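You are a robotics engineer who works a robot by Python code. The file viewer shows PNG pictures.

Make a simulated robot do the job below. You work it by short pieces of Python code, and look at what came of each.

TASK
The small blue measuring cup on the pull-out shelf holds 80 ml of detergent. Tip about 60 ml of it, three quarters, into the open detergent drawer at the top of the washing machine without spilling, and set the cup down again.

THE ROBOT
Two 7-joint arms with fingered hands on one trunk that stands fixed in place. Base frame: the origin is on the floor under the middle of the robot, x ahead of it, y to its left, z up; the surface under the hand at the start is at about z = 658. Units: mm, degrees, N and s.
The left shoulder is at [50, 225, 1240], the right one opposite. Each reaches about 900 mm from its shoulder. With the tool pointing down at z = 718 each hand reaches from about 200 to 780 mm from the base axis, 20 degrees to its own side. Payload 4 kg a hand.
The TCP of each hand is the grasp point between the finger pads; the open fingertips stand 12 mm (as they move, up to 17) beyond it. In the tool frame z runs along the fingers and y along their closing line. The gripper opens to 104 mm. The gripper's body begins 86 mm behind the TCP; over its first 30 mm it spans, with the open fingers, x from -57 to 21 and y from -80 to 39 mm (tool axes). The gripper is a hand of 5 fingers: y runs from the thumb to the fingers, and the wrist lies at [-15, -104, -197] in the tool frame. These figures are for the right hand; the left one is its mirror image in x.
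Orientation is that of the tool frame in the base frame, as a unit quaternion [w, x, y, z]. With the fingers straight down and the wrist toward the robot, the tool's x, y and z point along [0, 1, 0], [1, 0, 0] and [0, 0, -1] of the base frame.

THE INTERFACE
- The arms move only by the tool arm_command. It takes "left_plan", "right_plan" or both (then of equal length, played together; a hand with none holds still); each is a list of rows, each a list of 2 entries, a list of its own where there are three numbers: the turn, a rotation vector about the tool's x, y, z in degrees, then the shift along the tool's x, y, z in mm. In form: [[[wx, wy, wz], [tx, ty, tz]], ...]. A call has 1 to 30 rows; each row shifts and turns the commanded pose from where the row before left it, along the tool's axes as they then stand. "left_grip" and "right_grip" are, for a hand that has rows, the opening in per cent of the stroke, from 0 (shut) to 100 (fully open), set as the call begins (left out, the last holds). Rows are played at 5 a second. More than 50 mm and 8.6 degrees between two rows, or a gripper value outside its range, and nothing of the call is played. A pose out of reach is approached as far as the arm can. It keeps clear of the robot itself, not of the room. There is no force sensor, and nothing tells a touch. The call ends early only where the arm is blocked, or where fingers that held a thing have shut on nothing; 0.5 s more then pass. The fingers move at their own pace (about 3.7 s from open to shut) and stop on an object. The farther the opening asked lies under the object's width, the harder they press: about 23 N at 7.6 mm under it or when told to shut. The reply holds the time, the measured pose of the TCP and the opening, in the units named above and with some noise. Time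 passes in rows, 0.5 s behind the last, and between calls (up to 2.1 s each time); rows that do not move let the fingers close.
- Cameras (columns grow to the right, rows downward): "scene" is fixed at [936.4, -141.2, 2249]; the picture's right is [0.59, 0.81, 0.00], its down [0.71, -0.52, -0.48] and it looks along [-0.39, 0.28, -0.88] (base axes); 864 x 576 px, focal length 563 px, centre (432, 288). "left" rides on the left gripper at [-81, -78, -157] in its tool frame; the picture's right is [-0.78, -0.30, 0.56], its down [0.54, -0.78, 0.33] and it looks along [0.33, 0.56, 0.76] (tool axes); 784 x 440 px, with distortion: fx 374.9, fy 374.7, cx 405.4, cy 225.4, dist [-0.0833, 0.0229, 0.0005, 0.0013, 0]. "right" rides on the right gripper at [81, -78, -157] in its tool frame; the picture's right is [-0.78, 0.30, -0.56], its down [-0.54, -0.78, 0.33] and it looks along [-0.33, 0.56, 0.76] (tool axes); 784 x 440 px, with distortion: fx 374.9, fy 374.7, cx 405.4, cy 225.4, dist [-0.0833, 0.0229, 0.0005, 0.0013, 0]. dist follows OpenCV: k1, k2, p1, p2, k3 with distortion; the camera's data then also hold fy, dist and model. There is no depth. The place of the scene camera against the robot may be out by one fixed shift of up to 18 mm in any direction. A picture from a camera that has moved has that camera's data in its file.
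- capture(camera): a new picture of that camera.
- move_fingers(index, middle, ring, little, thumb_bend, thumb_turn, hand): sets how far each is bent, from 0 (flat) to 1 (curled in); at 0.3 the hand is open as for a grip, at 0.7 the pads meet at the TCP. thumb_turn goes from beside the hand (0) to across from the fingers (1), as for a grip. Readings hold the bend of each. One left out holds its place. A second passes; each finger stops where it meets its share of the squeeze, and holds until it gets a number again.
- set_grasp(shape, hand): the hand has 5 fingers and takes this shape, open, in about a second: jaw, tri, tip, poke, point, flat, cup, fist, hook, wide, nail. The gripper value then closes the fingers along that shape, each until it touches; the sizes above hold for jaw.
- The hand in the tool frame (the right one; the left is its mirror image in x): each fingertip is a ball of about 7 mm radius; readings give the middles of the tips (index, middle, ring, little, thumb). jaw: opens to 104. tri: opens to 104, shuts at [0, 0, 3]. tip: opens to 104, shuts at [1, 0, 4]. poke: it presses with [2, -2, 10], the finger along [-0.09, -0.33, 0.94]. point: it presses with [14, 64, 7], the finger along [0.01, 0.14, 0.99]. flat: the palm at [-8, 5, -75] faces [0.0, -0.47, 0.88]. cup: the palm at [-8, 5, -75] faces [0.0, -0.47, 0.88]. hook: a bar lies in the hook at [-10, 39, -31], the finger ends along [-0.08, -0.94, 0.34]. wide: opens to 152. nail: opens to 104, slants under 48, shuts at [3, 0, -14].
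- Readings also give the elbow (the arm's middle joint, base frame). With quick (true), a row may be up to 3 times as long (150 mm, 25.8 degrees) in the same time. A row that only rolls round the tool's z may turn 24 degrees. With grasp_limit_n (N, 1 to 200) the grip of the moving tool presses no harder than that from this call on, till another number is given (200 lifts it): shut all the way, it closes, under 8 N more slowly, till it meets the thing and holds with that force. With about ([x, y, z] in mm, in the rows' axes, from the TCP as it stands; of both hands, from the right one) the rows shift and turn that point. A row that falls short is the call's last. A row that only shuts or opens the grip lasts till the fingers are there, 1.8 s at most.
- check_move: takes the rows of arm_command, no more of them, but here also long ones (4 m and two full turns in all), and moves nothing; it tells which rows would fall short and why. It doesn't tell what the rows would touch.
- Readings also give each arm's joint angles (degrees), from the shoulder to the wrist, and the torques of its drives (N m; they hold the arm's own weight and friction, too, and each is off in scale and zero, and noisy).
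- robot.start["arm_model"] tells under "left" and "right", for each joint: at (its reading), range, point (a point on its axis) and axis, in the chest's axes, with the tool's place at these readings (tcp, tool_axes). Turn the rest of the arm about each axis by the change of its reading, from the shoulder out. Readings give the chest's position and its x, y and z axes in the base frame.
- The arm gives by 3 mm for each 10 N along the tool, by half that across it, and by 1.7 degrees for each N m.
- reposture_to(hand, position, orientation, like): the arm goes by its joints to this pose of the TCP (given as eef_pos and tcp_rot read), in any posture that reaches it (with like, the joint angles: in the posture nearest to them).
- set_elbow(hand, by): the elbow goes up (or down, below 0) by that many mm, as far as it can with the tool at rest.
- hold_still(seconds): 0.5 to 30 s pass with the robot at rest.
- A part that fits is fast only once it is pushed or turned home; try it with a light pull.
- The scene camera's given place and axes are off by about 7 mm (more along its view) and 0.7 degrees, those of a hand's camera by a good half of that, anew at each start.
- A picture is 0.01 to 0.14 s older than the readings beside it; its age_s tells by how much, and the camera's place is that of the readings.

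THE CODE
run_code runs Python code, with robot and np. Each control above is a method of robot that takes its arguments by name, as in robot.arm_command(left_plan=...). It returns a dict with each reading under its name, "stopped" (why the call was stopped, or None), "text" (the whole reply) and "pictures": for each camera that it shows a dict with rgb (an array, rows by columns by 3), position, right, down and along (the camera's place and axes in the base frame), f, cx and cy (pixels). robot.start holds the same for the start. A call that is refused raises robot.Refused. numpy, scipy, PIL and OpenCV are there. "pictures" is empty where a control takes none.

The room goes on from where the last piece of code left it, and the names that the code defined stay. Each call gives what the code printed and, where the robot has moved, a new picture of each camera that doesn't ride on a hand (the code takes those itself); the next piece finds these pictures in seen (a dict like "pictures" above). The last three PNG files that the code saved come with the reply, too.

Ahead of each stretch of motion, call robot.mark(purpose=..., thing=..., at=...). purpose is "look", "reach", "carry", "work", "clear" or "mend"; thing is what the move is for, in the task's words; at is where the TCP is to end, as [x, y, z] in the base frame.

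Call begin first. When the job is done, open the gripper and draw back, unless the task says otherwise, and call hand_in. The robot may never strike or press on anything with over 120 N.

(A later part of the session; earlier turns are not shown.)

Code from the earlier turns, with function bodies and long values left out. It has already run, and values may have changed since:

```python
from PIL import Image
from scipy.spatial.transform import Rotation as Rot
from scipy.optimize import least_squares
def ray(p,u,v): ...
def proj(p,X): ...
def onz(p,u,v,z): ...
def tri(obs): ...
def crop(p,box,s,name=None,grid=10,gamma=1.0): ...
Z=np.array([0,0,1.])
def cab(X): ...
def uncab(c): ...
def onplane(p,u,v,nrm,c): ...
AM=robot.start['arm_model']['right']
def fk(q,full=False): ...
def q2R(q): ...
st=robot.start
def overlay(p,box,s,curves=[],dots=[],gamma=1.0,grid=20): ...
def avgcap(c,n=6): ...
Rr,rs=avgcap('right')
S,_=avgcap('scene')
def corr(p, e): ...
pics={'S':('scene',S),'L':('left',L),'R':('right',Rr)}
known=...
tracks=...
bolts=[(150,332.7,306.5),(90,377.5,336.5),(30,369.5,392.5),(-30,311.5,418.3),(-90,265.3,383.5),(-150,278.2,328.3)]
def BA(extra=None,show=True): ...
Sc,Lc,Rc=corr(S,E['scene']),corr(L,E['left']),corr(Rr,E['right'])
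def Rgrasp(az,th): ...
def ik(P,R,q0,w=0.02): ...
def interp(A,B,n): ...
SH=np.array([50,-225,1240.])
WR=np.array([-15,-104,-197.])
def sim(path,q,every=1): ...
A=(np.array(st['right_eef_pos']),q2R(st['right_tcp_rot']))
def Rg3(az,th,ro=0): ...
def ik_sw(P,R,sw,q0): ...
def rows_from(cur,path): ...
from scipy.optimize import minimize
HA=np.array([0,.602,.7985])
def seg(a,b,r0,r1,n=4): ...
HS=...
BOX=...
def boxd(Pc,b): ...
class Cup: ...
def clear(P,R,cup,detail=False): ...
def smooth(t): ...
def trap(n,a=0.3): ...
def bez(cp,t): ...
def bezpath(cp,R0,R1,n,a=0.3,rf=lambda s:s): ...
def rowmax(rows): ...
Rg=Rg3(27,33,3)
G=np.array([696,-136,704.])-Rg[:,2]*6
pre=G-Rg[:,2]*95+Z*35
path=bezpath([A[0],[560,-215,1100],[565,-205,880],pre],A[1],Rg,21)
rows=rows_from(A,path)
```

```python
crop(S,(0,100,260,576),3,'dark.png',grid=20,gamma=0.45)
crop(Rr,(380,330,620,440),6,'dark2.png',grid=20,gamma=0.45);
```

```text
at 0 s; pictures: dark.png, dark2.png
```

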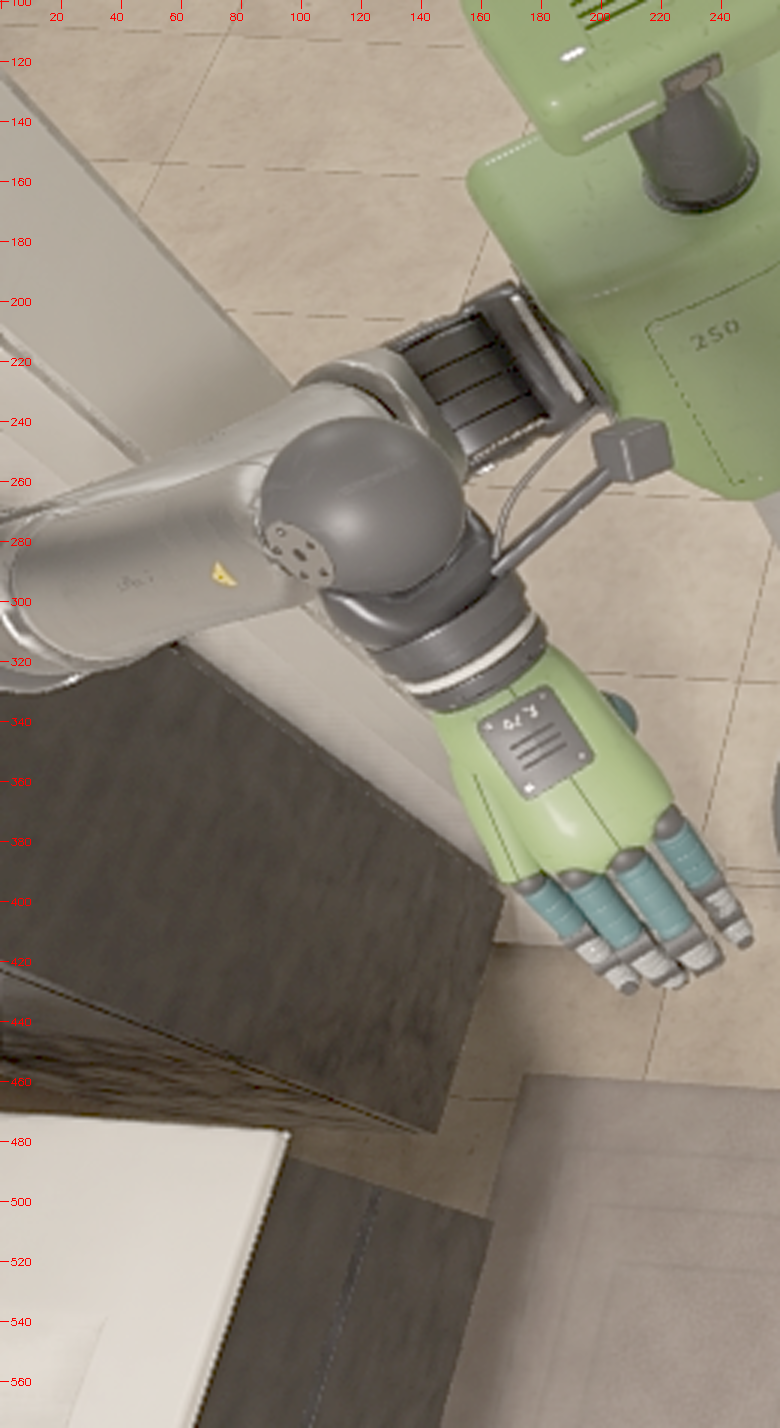

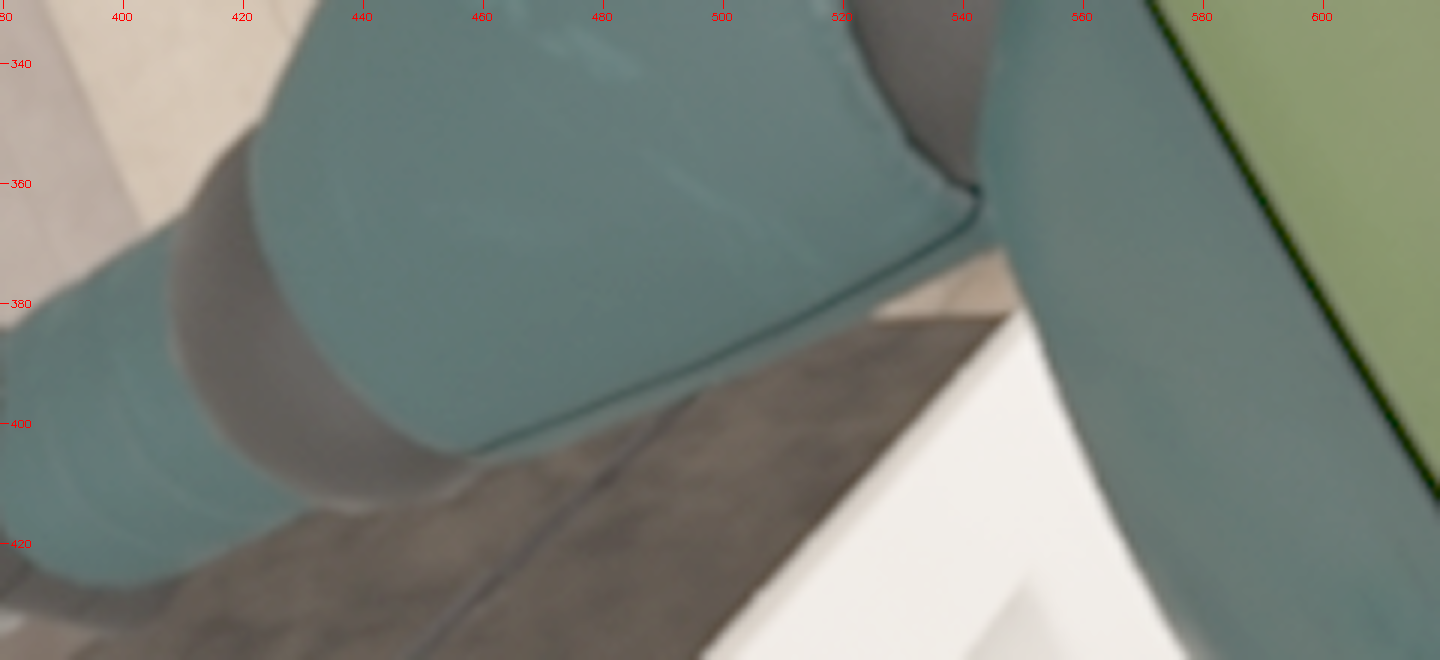

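```python
LOG=[]
CMD=(A[0].copy(),A[1].copy())
def meas(r): return np.array(r['right_eef_pos']),q2R(r['right_tcp_rot'])
def go(path,**kw):
    global CMD,last
    rows=rows_from(CMD,path)
    r=robot.arm_command(right_plan=rows,**kw);CMD=path[-1];last=r;LOG.append(r)
    P,R=meas(r)
    print('t',r['time_s'],'stopped',r['stopped'],'rowmax',rowmax(rows),'P',P,'err',P-CMD[0],np.degrees(Rot.from_matrix(R@CMD[1].T).as_rotvec()))
    print('  q',r['right_joint angles'],'w',r['right_gripper_width'],'tips',r['right_fingertips'],'elb',r['right_elbow'],list(r['pictures']))
    ex={k:v for k,v in r.items() if k not in st and k!='pictures'}
    if ex: print(ex)
    return r
path=bezpath([A[0],[590,-205,1150],[580,-195,880],pre],A[1],Rg,21)
print(robot.check_move(right_plan=rows_from(A,path+interp((pre,Rg),(G+Rg[:,2]*10,Rg),4)))['text'])
robot.mark(purpose='reach',thing='small blue measuring cup',at=G.round().tolist())
r=robot.set_grasp(shape='tri',hand='right');print(r['right_eef_pos'],r['right_tcp_rot'],r['right_fingertips'])
r=go(path)
print(r['text'])
R1,_=avgcap('right',4)
crop(R1,(0,0,784,440),2,'r1.png',grid=50);
```

```text
every row is in reach
right fingertips at the last pose, as now bent (base frame): [[729.0, -182.0, 707.0], [723.0, -188.0, 693.0], [712.0, -194.0, 680.0], [689.0, -203.0, 678.0], [673.0, -80.0, 697.0]]
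[539.3, -225.3, 1444.3] [0.001, 0.708, 0.706, 0.0] [[8.8, 58.2, 2.3], [-8.9, 59.3, 3.9], [-24.8, -8.3, -51.6], [-36.1, -8.3, -56.2], [0.4, -59.5, 2.4]]
t 5.5 stopped None rowmax [ 5.3 42.8] P [ 616.4 -170.4  792.3] err [-2.82  1.49 -1.63] [-0.04 -0.01  0.09]
  q [37.3, 34.1, -78.5, 88.7, -25.0, -68.0, 168.4] w 102.2 tips [[8.8, 58.2, 2.3], [-8.9, 59.3, 3.9], [-25.1, -6.9, -54.4], [-36.2, -7.1, -61.8], [0.1, -59.5, 1.1]] elb [237.4, -404.9, 1002.8] []
{"right joints allow a turn about the tool's z of": [140.0, -210.0]}
time_s: 5.5
left_eef_pos: [423.5, 225.7, 1443.4]
left_tcp_rot: [0.001, 0.707, 0.708, 0.0]
left_gripper_width: 103.8
left_shape: jaw
left_bend: [0.3, 0.3, 0.3, 0.3, 0.3, 0.97]
left_fingertips: [[-5.7, 58.3, 3.4], [11.2, 59.1, 3.7], [27.7, 59.9, 0.5], [43.3, 56.8, -18.2], [-1.0, -58.6, 2.5]]
left_joint angles: [-10.9, 136.3, 57.5, 96.6, 118.8, -86.3, 43.5]
left_joint torques: [9.87, 4.96, 5.14, -4.71, -0.5, 0.4, 0.09]
left_elbow: [108.0, 456.5, 1497.3]
right_eef_pos: [616.4, -170.4, 792.3]
right_tcp_rot: [-0.089, 0.851, 0.218, 0.469]
right_gripper_width: 102.2
right_shape: tri
right_bend: [0.31, 0.3, 0.95, 0.96, 0.3, 0.97]
right_fingertips: [[8.8, 58.2, 2.3], [-8.9, 59.3, 3.9], [-25.1, -6.9, -54.4], [-36.2, -7.1, -61.8], [0.1, -59.5, 1.1]]
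right_joint angles: [37.3, 34.1, -78.5, 88.7, -25.0, -68.0, 168.4]
right_joint torques: [19.09, 1.89, 6.19, 2.64, -0.59, -0.27, 0.12]
right_elbow: [237.4, -404.9, 1002.8]
right joints allow a turn about the tool's z of: [140.0, -210.0]
chest position: [0.3, 0.5, 1239.3]
chest axes: [[1.0, 0.0, 0.0], [0.0, 1.0, 0.0], [0.0, 0.0, 1.0]]
at 5 s; pictures: scene, r1.png
```

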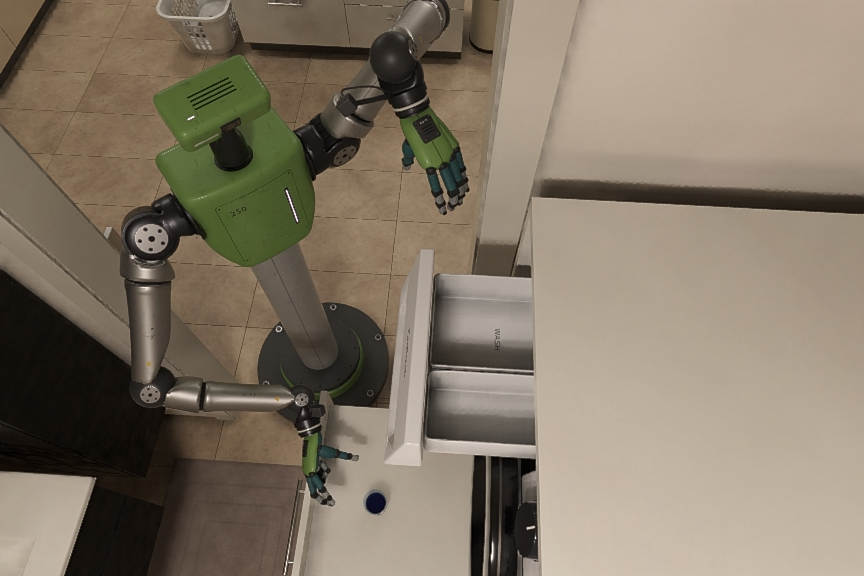

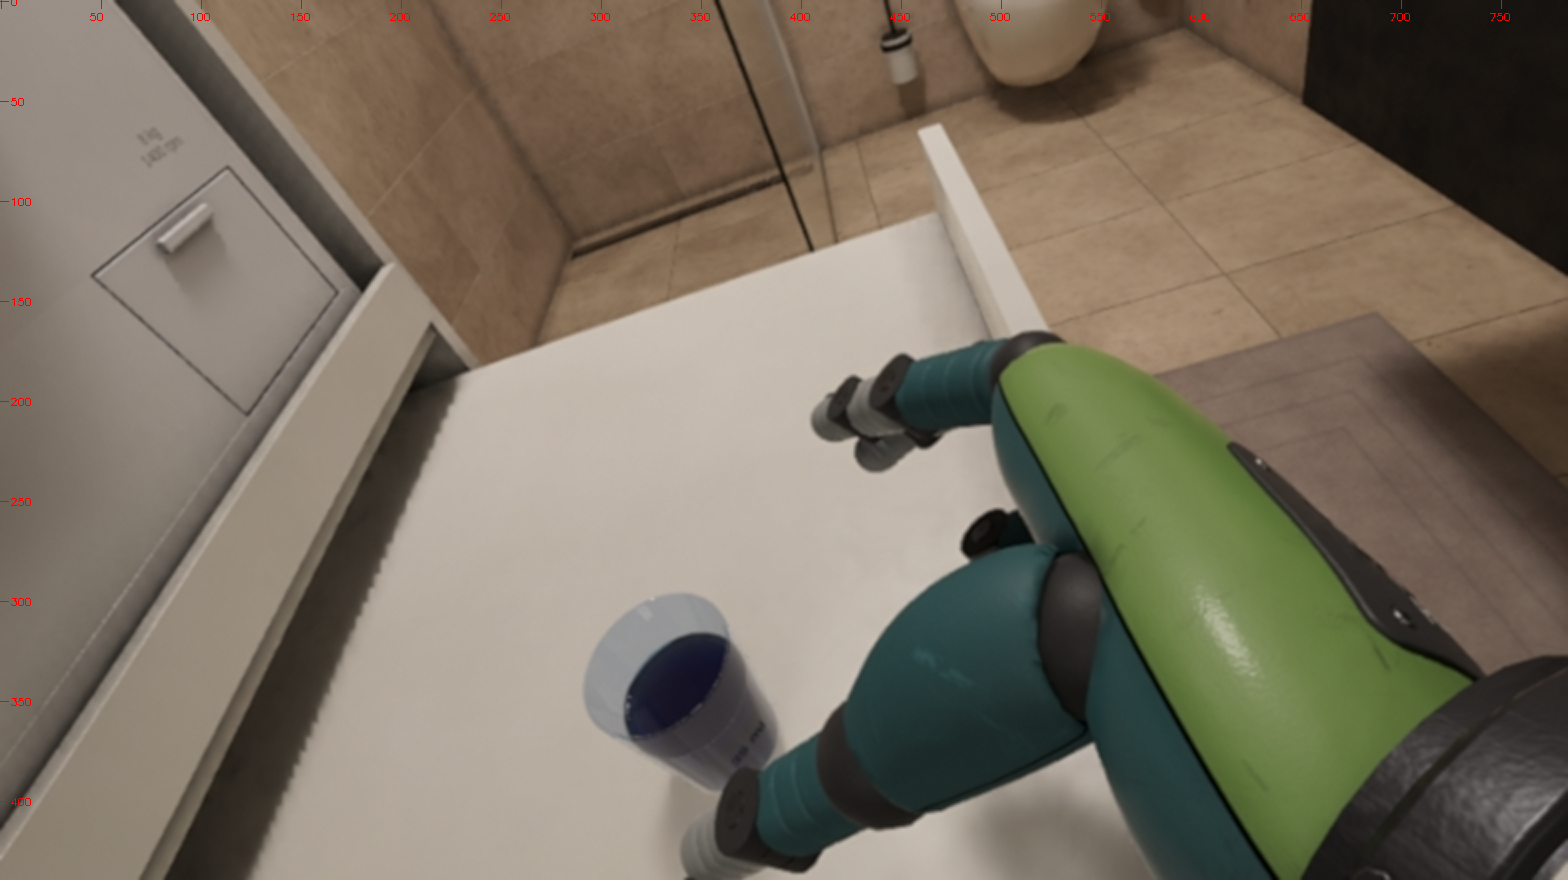

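```python
print(R1['position'],R1['right'],R1['along'])
Pm,Rm=meas(last);print((R1['position']-Pm)@Rm,(Rr['position']-A[0])@A[1])
def enh(p,box,s,lo,hi,name=None,grid=10):
    a=np.clip((p['rgb'].astype(float)-lo)/(hi-lo),0,1)*255
    return crop(a.astype(np.uint8),box,s,name,grid)
enh(R1,(280,285,400,405),10,10,190,'cup1.png')
a=crop(R1,(30,70,250,220),4);b=crop(Rr,(240,95,350,170),8)
c=crop(R1,(430,45,540,120),8);d=crop(Rr,(310,255,420,330),8)
Image.fromarray(np.vstack([np.hstack([a,b]),np.hstack([c,d])])).save('corners.png')
```

```text
[ 498.3 -134.3  941.5] [-0.65 -0.68 -0.33] [ 0.68 -0.32 -0.66]
[  80.43  -77.88 -158.04] [  82.17  -79.93 -155.5 ]
at 5 s; pictures: cup1.png, corners.png
```

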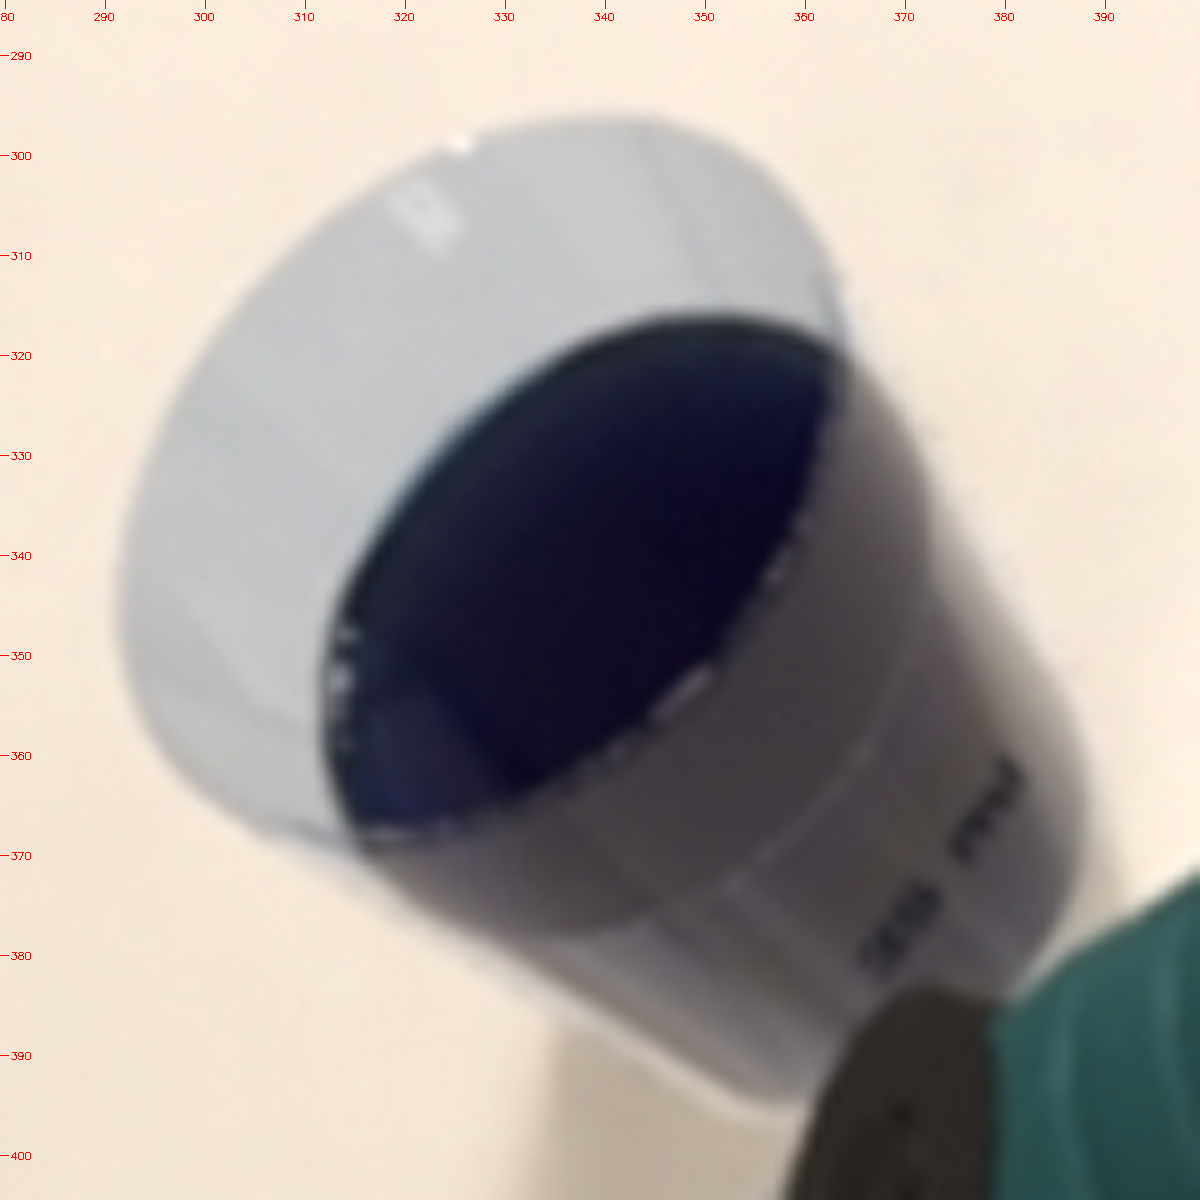

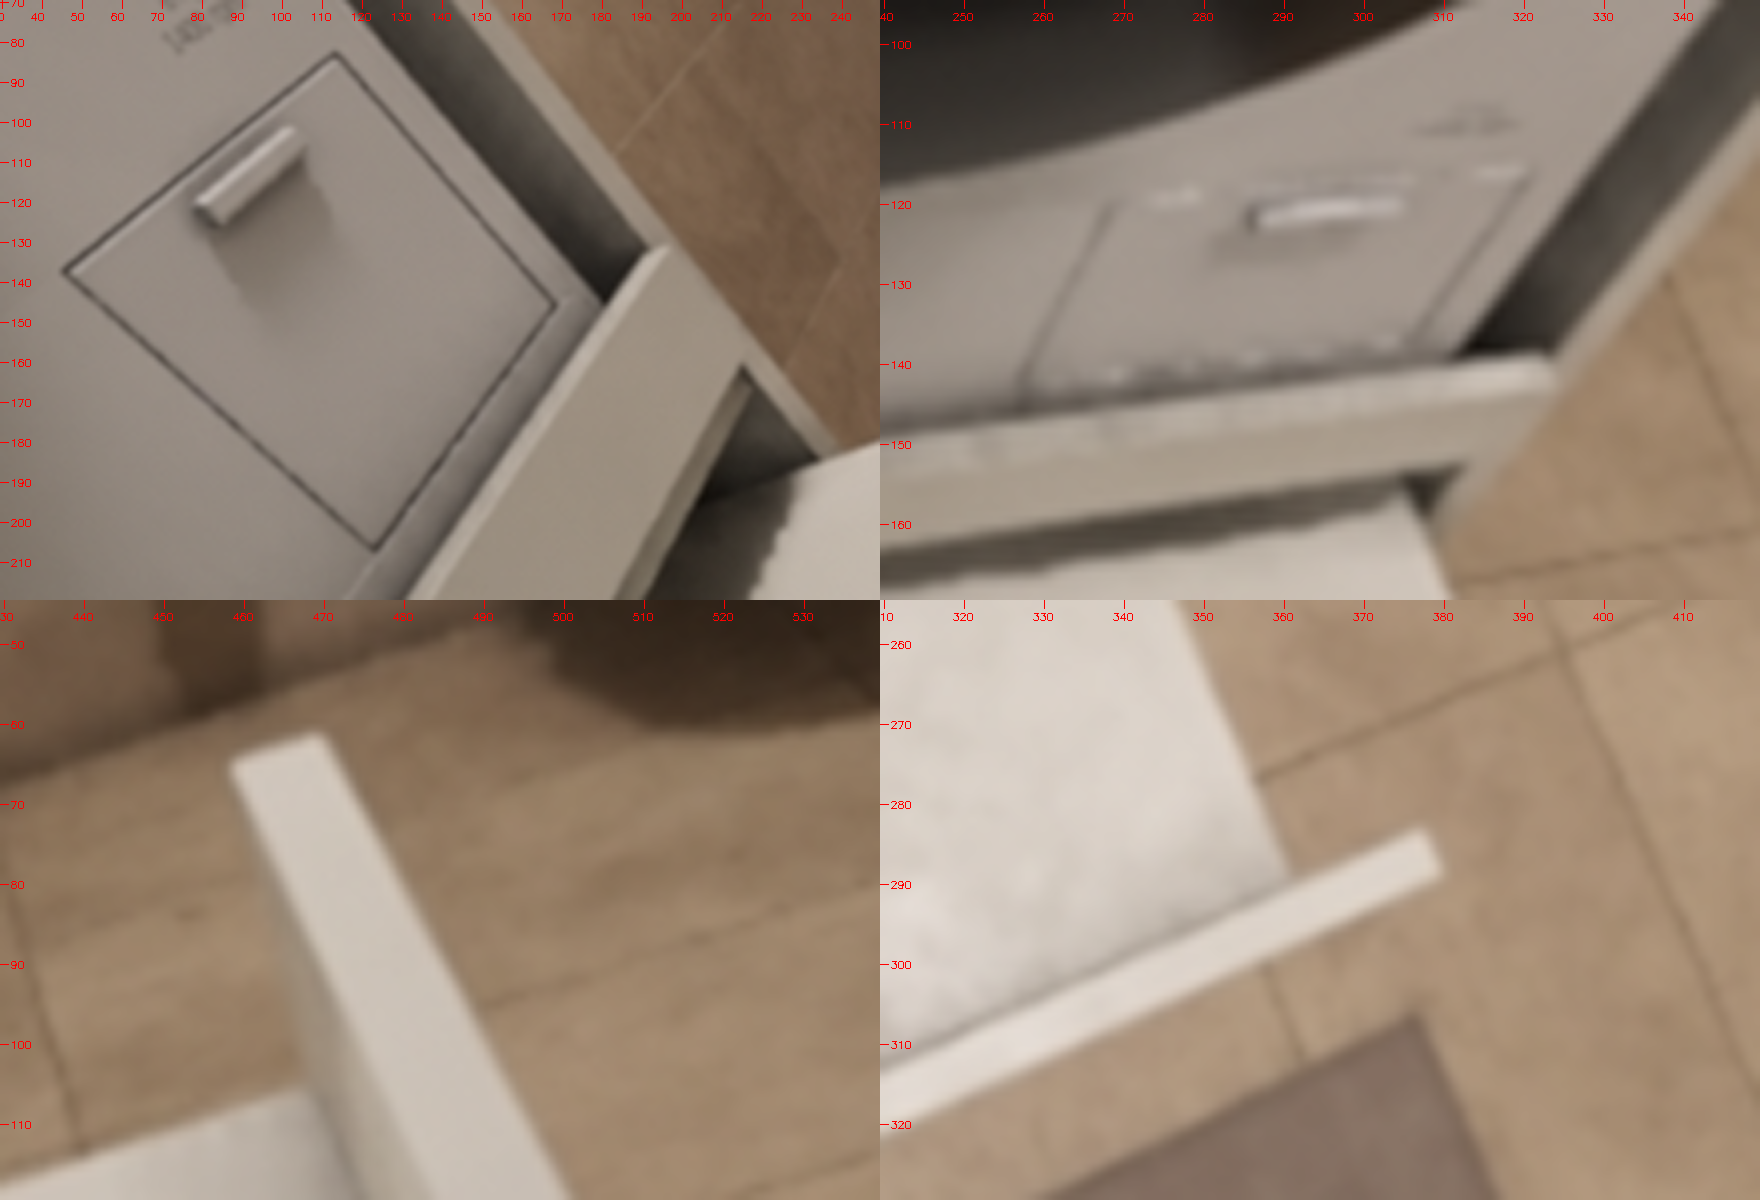

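```python
from scipy.ndimage import map_coordinates
pics['R1']=('right',R1)
tracks.pop('liq',None)
tracks['rtr'].append(('R1',196.7,131.2))
tracks.update({'f1':[('R1',45.5,137),('R',268.5,119.7)],'f2':[('R1',113.3,82.5),('R',321,115.7)],'f3':[('R1',168.5,145.5),('R',307,137.5)],'f4':[('R1',123.3,207),('R',257,142.5)],
'rbr':[('R1',215,160.3),('R',313,152.7)],'prin':[('R1',458,65),('R',377.3,282.7)],'prout':[('R1',470,60.7),('R',380.3,289)]})
def cv_(l,x0,y0,s): return np.array(l,float)/s+[x0-.5,y0-.5]
EP={('R1','rim'):cv_([(115,600),(135,480),(190,365),(290,245),(400,170),(520,122),(610,113),(700,130),(780,180),(830,255),(135,710),(190,785),(260,832)],280,285,10),
('R1','rimin'):cv_([(830,400),(800,520),(720,655),(610,748),(500,805),(400,828)],280,285,10),
('R1','liq'):cv_([(320,690),(345,570),(420,470),(520,385),(620,328),(720,313),(810,335),(890,405),(930,500),(925,620),(860,755),(735,880),(620,930),(540,938),(440,915),(355,840)],280,285,10),
('R1','bot'):cv_([(1088,800),(1078,880),(1040,950),(790,1105),(750,1100)],280,285,10),
('L','liq'):cv_([(727,310),(760,225),(900,167),(1020,205),(1073,290),(1020,380),(890,425),(780,395)],667-50,145,12),
('L','rim'):cv_([(706,240),(750,150),(900,86),(1040,115),(1107,210)],667-50,145,12),
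('L','bot'):cv_([(800,490),(880,518),(970,490)],667-50,145,12),
('R','liq'):cv_([(1345,315),(1400,215),(1500,174),(1600,212),(1648,305),(1590,410),(1500,437),(1400,405)],180-100,252,12),
('R','rim'):cv_([(1400,165),(1520,122),(1640,168),(1690,265)],180-100,252,12),
('S','liq'):cv_([(188,310),(225,215),(315,173),(400,210),(431,295),(390,395),(305,432),(220,395)],350,478,12)}
def circ(c,r,n=180,e1=np.array([1.,0,0]),e2=np.array([0,1.,0])):
    t=np.linspace(0,2*np.pi,n+1)[:,None];return np.array(c)+r*(np.cos(t)*e1+np.sin(t)*e2)
def sdist(uv,pts_):
    a=uv[:-1];d=np.diff(uv,axis=0);m=(a+uv[1:])/2
    i=np.argmin(((pts_[:,None]-m[None])**2).sum(2),1)
    n=np.stack([d[i,1],-d[i,0]],1);n/=np.linalg.norm(n,axis=1)[:,None]
    return ((pts_-a[i])*n).sum(1),n,i
def cupcurves(X):
    cx,cy,zb=X['c0'];zl,zt,_=X['c1'];rb,rl,rt=X['c2']
    rti=rb+(rl-rb)*(zt-zb)/(zl-zb)
    return {'bot':circ([cx,cy,zb],rb),'liq':circ([cx,cy,zl],rl),'rim':circ([cx,cy,zt],rt),'rimin':circ([cx,cy,zt],X['c1'][2])},rti
def BA(extra=None,free={},show=True):
    names=list(tracks)
    X0=[tri([(pics[k][1],u,v) for k,u,v in tracks[n]])[0] for n in names]+list(free.values())
    mov=[k for k in pics if pics[k][0]=='right']
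    alln=names+list(free)+[k+s for k in mov for s in ('_r','_t')];X0+= [np.zeros(3)]*(2*len(mov))
    def unpack(x): return {'scene':x[:6],'left':x[6:12],'right':x[12:18]},x[18:23],dict(zip(alln,x[23:].reshape(-1,3)))
    def cams(E,X): return {k:corr(p,E[c]+(np.r_[X[k+'_r'],X[k+'_t']] if k in mov else 0)) for k,(c,p) in pics.items()}
    def f(x):
        E,(rb,zb,ph,bx,by),X=unpack(x);C=cams(E,X)
        r=[E['scene']/[.5,.5,.5,9,9,11],E['left']/[.35,.35,.35,3,3,4],E['right']/[.35,.35,.35,3,3,4],[(zb-25)/15,bx/2,by/1]]
        for k in mov: r+= [X[k+'_r']/.1,X[k+'_t']/.7]
        for k,P,u,v,s in known: r.append((proj(C[k],P)[0]-[u,v])/s)
        B=lambda a:np.array([bx+rb*np.cos(np.radians(a+ph)),by+rb*np.sin(np.radians(a+ph)),zb])
        for a,u,v in bolts: r.append((proj(C['S'],B(a))[0]-[u,v])/.5)
        r.append(proj(C['L'],B(30))[0]-[713.7,410.3]);r.append(proj(C['R'],B(30))[0]-[7.7,430.5])
        for n in names:
            for k,u,v in tracks[n]: r.append((proj(C[k],X[n])[0]-[u,v])/.7)
        r.append([(X['rtl'][2]-X['rtr'][2])/1,X['prin'][2]-X['pin'][2],X['prout'][2]-X['pin'][2],X['pout'][2]-X['pin'][2]])
        if extra: r.append(extra(X,C))
        return np.concatenate(r)
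    s=least_squares(f,np.r_[np.zeros(18),246,35,-11,0,0,np.ravel(X0)],max_nfev=30)
    E,b,X=unpack(s.x)
    print('cost',s.cost,len(s.fun),E,b)
    sd=np.sqrt(np.diag(np.linalg.pinv(s.jac.T@s.jac)))[23:].reshape(-1,3)
    for n,d in zip(alln,sd):
        if show or n in free: print(n,X[n],cab(X[n]),d)
    return E,X,s,cams(E,X)
def ex1(X,C):
    cv,rti=cupcurves(X)
    return np.concatenate([sdist(proj(C[k],cv[n]),p)[0]/.5 for (k,n),p in EP.items()]+[[(rti-X['c1'][2])/.5]])
free={'c0':np.array([696,-136,660.]),'c1':np.array([702,722,29.]),'c2':np.array([22,27,30.])}
E,X,s,C=BA(ex1,free)
cv,rti=cupcurves(X);rb,rl,rt=X['c2'];h=X['c1'][0]-X['c0'][2]
print('vol',np.pi*h/3*(rb*rb+rb*rl+rl*rl)/1000,rti)
Image.fromarray(overlay(C['R1'],(280,285,400,405),9,list(cv.values()),gamma=.7)).save('fit.png')
```

```text
cost 26.217601925503367 212 {'scene': array([-0.38,  0.39,  0.25, -0.19,  7.72, 11.28]), 'left': array([-0.14, -0.23, -0.24, -2.09,  0.46,  2.35]), 'right': array([ 0.08,  0.48, -0.36,  0.23, -4.15,  1.53])} [245.04  49.54 -11.34  -1.15  -0.3 ]
pin [370.14 -81.81 713.84] [335.51 176.42 713.84] [1.66 1.27 2.76]
pout [357.96 -95.99 713.79] [335.37 157.73 713.79] [1.67 1.27 2.91]
sfl [390.03 -95.49 661.36] [359.53 178.81 661.36] [1.58 1.52 5.87]
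rtl [650.05 226.26 766.68] [350.46 592.4  766.68] [1.91 1.43 2.93]
rtr [1155.33 -195.37  766.6 ] [1008.53  596.49  766.6 ] [3.66 1.92 2.79]
rbl [653.49 227.33 703.11] [352.4  595.43 703.11] [2.51 2.27 6.6 ]
f1 [1016.52  -59.5   883.86] [814.82 610.68 883.86] [2.82 1.57 1.96]
f2 [1120.38 -147.36  884.24] [950.86 610.6  884.24] [3.37 1.79 2.19]
f3 [1121.16 -148.43  781.7 ] [952.15 610.29 781.7 ] [3.88 1.8  2.68]
f4 [1017.8   -59.56  780.74] [815.84 611.46 780.74] [3.31 1.58 2.43]
rbr [1140.37 -187.93  717.31] [992.32 592.52 717.31] [4.38 1.93 3.21]
prin [ 900.46 -523.78  713.87] [1025.84  181.15  713.87] [2.6  2.79 2.76]
prout [ 889.14 -538.67  713.82] [1026.81  162.47  713.82] [2.55 2.85 2.76]
c0 [ 694.42 -136.54  660.  ] [618.52 343.93 660.  ] [1.45 0.87 2.83]
c1 [703.35 727.83  28.35] [  67.43 1009.9    28.35] [2.16 2.06 0.28]
c2 [22.65 26.07 29.87] [ 0.47 34.54 29.87] [0.63 0.16 0.22]
R_r [-0.02  0.04 -0.03] [-0.04  0.02 -0.03] [0.09 0.09 0.08]
R_t [ 0.56 -0.37 -0.25] [ 0.67  0.08 -0.25] [0.64 0.64 0.67]
R1_r [ 0.02  0.   -0.  ] [ 0.02  0.02 -0.  ] [0.09 0.09 0.09]
R1_t [-0.55  0.14  0.29] [-0.51 -0.25  0.29] [0.65 0.65 0.68]
vol 80.9738439569429 28.00755661959059
at 5 s; pictures: fit.png
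```

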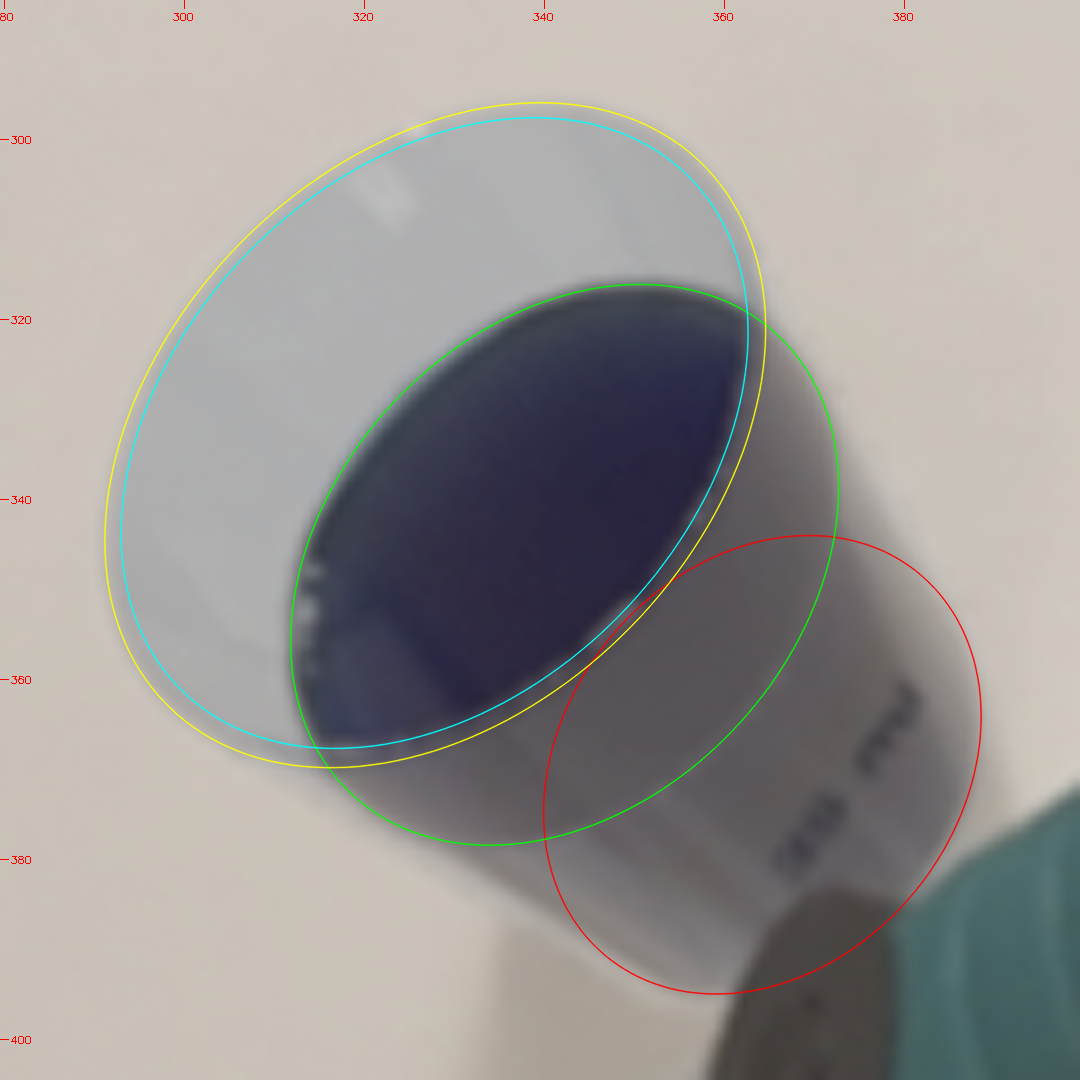

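```python
CUP0=np.array([694.4,-136.5,658.])
CMD=meas(last)
Rg=Rg3(27,33,2)
G=CUP0+Z*46.5-Rg[:,2]*6
path=bezpath([CMD[0],G-Rg[:,2]*45+Z*5,G],CMD[1],Rg,8,0.45)
print(robot.check_move(right_plan=rows_from(CMD,path))['text'])
r=go(path,right_grip=76)
R2,_=avgcap('right',4)
R2c=corr(R2,E['right'])
Pm,Rm=meas(r);T=np.array(r['right_fingertips'])@Rm.T+Pm
print(T-CUP0,(R2['position']-Pm)@Rm,(CUP0+46.5*Z-Pm)@Rm)
Image.fromarray(overlay(R2c,(280,180,540,420),4,list(cv.values()),[(t,7) for t in T],gamma=.7)).save('fit.png')
```

```text
every row is in reach
right fingertips at the last pose, as now bent (base frame): [[724.0, -187.0, 716.0], [717.0, -193.0, 700.0], [635.0, -160.0, 717.0], [624.0, -164.0, 712.0], [666.0, -85.0, 705.0]]
t 7.4 stopped None rowmax [ 0.2 24.2] P [ 690.4 -138.   707. ] err [ 0.54  0.68 -0.77] [ 0.23 -0.02 -0.03]
  q [30.8, 11.5, -55.8, 51.8, -43.9, -45.1, 167.4] w 80.1 tips [[8.7, 45.9, 4.8], [-9.4, 45.7, 4.6], [-24.7, -7.3, -56.2], [-35.2, -8.0, -61.5], [0.5, -46.4, 2.4]] elb [236.9, -280.4, 949.0] []
{"right joints allow a turn about the tool's z of": [170.0, -20.0]}
[[ 24.54 -38.29  55.14]
 [ 15.76 -43.06  40.05]
 [-61.47 -22.21  58.52]
 [-70.75 -26.35  52.56]
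 [-22.98  40.85  46.66]] [  82.1   -77.51 -156.16] [0.19 0.4  4.93]
at 7 s; pictures: scene, fit.png
```

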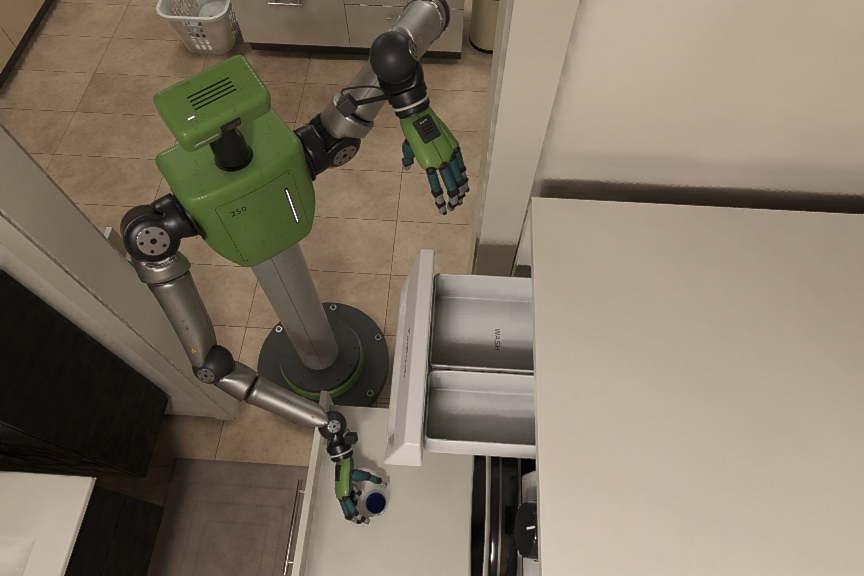

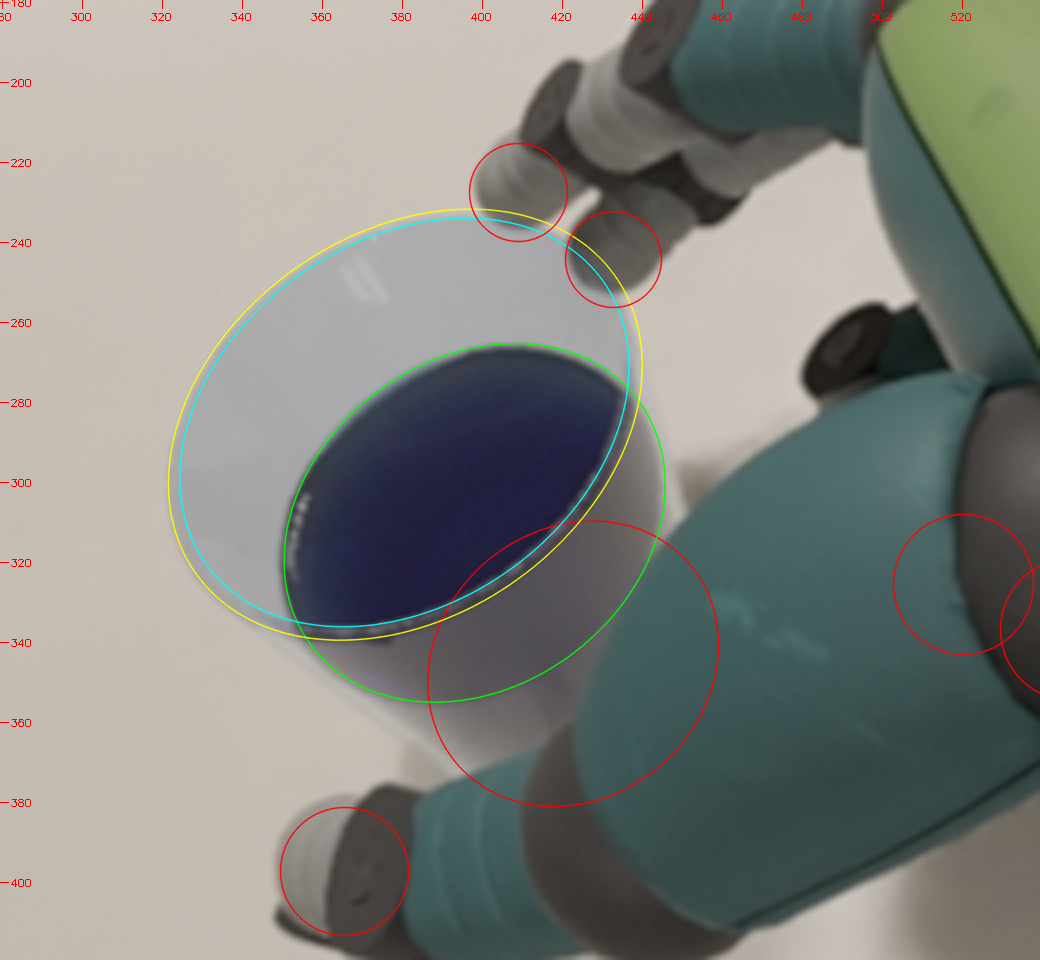

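```python
G=CMD[0]+Rg[:,2]*2
r=go([(G,Rg)]*6,right_grip=0,grasp_limit_n=12)
R3,_=avgcap('right',4)
R3c=corr(R3,E['right'])
Pm,Rm=meas(r);T=np.array(r['right_fingertips'])@Rm.T+Pm
print(T-CUP0,(R3['position']-Pm)@Rm,(CUP0+46.5*Z-Pm)@Rm,r['right_bend'])
Image.fromarray(overlay(R3c,(280,180,540,420),4,list(cv.values()),[(t,7) for t in T],gamma=.7)).save('fit.png')
L3,_=avgcap('left',3);crop(L3,(624,90,784,270),5,'l.png',grid=20);
```

```text
t 9.0 stopped None rowmax [0. 2.] P [ 691.7 -139.1  707.7] err [ 0.32 -1.14  1.02] [ 0.23 -0.02 -0.03]
  q [31.1, 11.1, -55.9, 50.7, -44.2, -44.7, 167.8] w 50.2 tips [[8.6, 31.0, 3.6], [-8.9, 30.1, 4.3], [-24.7, -7.3, -56.2], [-36.7, -8.1, -62.1], [-0.4, -35.9, 2.9]] elb [237.6, -276.6, 949.5] []
{"right joints allow a turn about the tool's z of": [160.0, -20.0]}
[[ 18.13 -26.58  55.94]
 [  9.99 -30.24  40.84]
 [-60.17 -23.31  59.22]
 [-70.65 -27.99  52.33]
 [-16.97  30.33  46.66]] [  82.54  -79.08 -154.83] [-0.71 -1.19  4.73] [0.51, 0.52, 0.95, 0.96, 0.49, 1.0]
at 9 s; pictures: scene, fit.png, l.png
```

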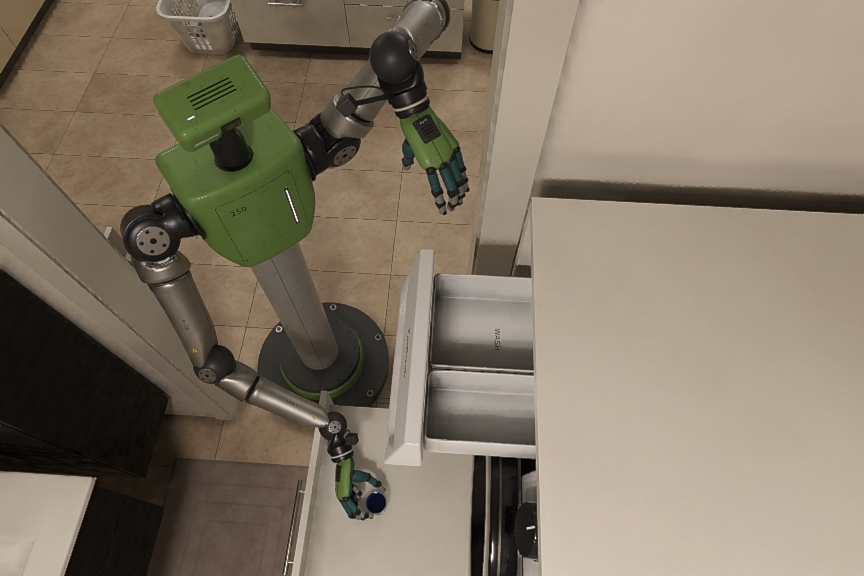

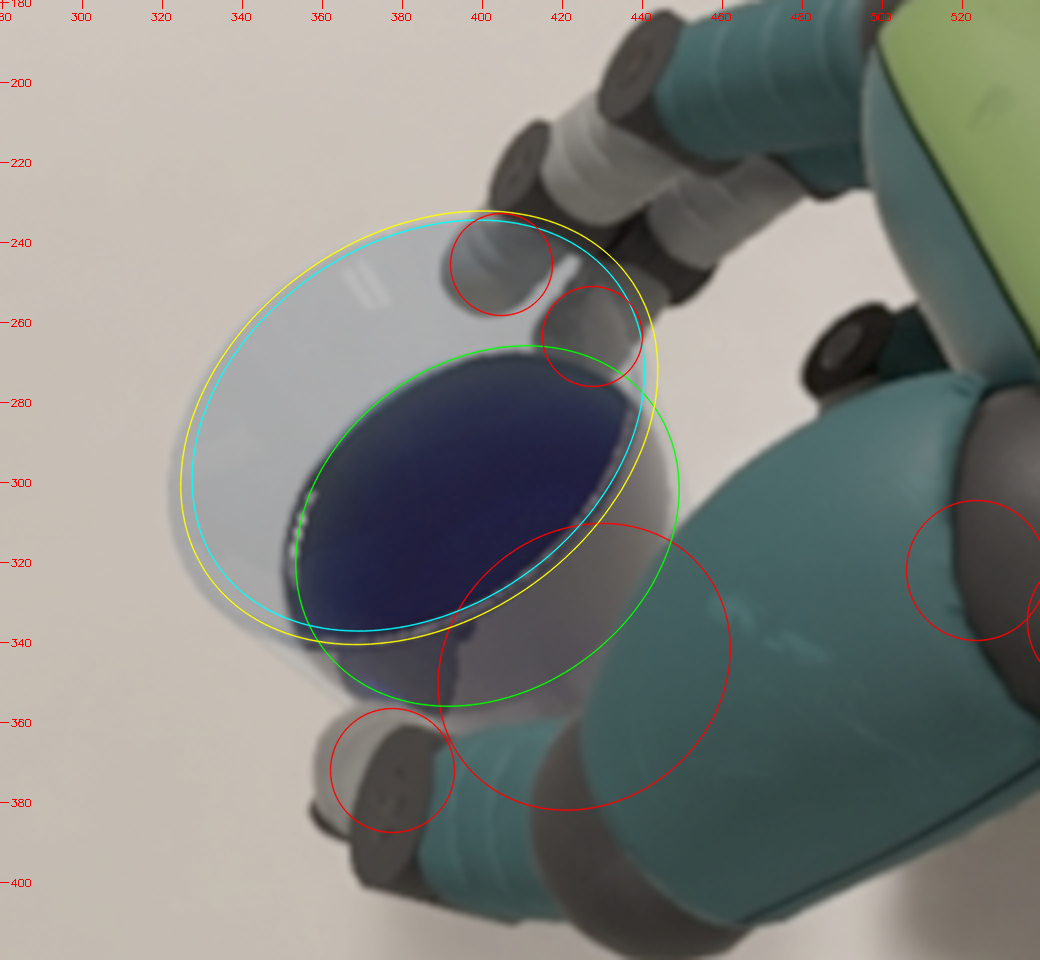

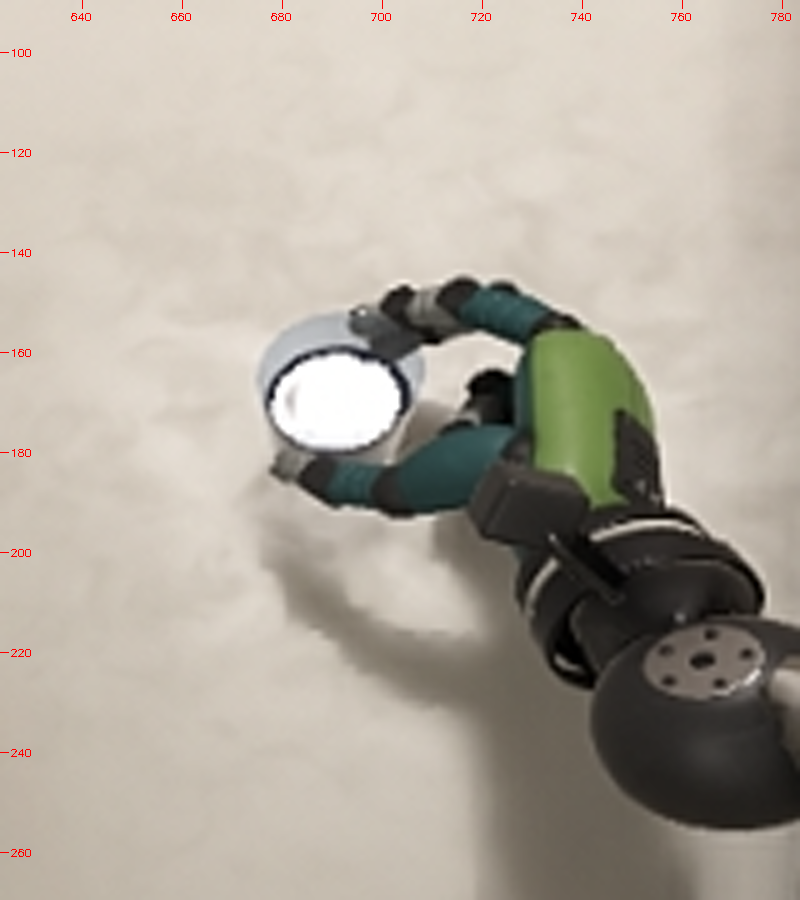

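```python
GRASP=(CMD[0].copy(),CMD[1].copy())
UP=(uncab([525,365,1630]),Rg3(58,33,2))
p1=bezpath([G,G+Z*45-Rg[:,2]*0],Rg,Rg,5,0.5)
p2=bezpath([p1[-1][0],p1[-1][0]+Z*300,uncab([540,320,1400]),UP[0]],Rg,UP[1],29,0.3)
print(robot.check_move(right_plan=rows_from(CMD,p1[-1:]+p2))['text'],rowmax(rows_from(p1[-1],p2)))
q=sim(p2,np.array(last['right_joint angles']),3)
robot.mark(purpose='carry',thing='small blue measuring cup',at=uncab([505,520,1610]).round().tolist())
r=go(p1)
R4,_=avgcap('right',4)
Image.fromarray(np.hstack([crop(R3,(300,190,480,410),4,gamma=.7,grid=20),crop(R4,(300,190,480,410),4,gamma=.7,grid=20)])).save('fit.png')
```

```text
every row is in reach
right fingertips at the last pose, as now bent (base frame): [[670.0, -72.0, 1637.0], [664.0, -80.0, 1622.0], [601.0, -110.0, 1640.0], [594.0, -119.0, 1633.0], [610.0, -41.0, 1628.0]] [ 1.5 41.6]
2 [ 691. -138.  771.] [ 31.  17. -55.  68. -34. -52. 155.] 0.0 elb [ 233. -313.  954.] wr [452. 221. 862.] 588
5 [ 689. -137.  847.] [ 32.  23. -53.  83. -24. -58. 144.] 0.0 elb [ 236. -347.  969.] wr [455. 212. 938.] 538
8 [ 682. -133.  965.] [ 39.  29. -51.  99.  -9. -67. 131.] 0.0 elb [ 256. -381. 1003.] wr [ 457.  200. 1056.] 473
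11 [ 671. -126. 1089.] [ 49.  31. -47. 109.   6. -77. 121.] 0.0 elb [ 289. -395. 1048.] wr [ 455.  187. 1181.] 429
14 [ 658. -116. 1213.] [ 62.  30. -42. 111.  19. -87. 113.] 0.0 elb [ 330. -388. 1106.] wr [ 450.  176. 1304.] 419
17 [ 646. -103. 1337.] [ 77.  25. -37. 105.  31. -95. 106.] 0.0 elb [ 366. -365. 1183.] wr [ 446.  168. 1428.] 446
20 [ 636.  -88. 1460.] [ 93.  19. -34.  91.  38. -99.  98.] 0.0 elb [ 383. -329. 1275.] wr [ 442.  166. 1551.] 507
23 [ 634.  -71. 1568.] [109.  12. -33.  70.  42. -97.  89.] 0.0 elb [ 371. -288. 1366.] wr [ 441.  171. 1659.] 582
26 [ 636.  -61. 1623.] [118.   7. -33.  53.  43. -94.  83.] 0.0 elb [ 349. -258. 1419.] wr [ 443.  177. 1714.] 627
28 [ 637.  -60. 1630.] [119.   7. -33.  50.  43. -93.  82.] 0.0 elb [ 346. -254. 1426.] wr [ 443.  178. 1721.] 632
t 10.5 stopped None rowmax [ 0.  16.1] P [ 692.9 -138.4  752. ] err [ 1.52 -0.44  0.32] [ 0.23 -0.02 -0.03]
  q [28.6, 13.9, -50.0, 63.1, -38.9, -48.4, 155.4] w 47.0 tips [[9.1, 30.8, 3.8], [-7.7, 29.6, 3.7], [-25.2, -5.0, -65.1], [-37.4, -5.7, -71.1], [0.4, -34.6, 2.4]] elb [225.0, -295.7, 944.9] []
{"right joints allow a turn about the tool's z of": [200.0, -60.0]}
at 10 s; pictures: scene, fit.png
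```

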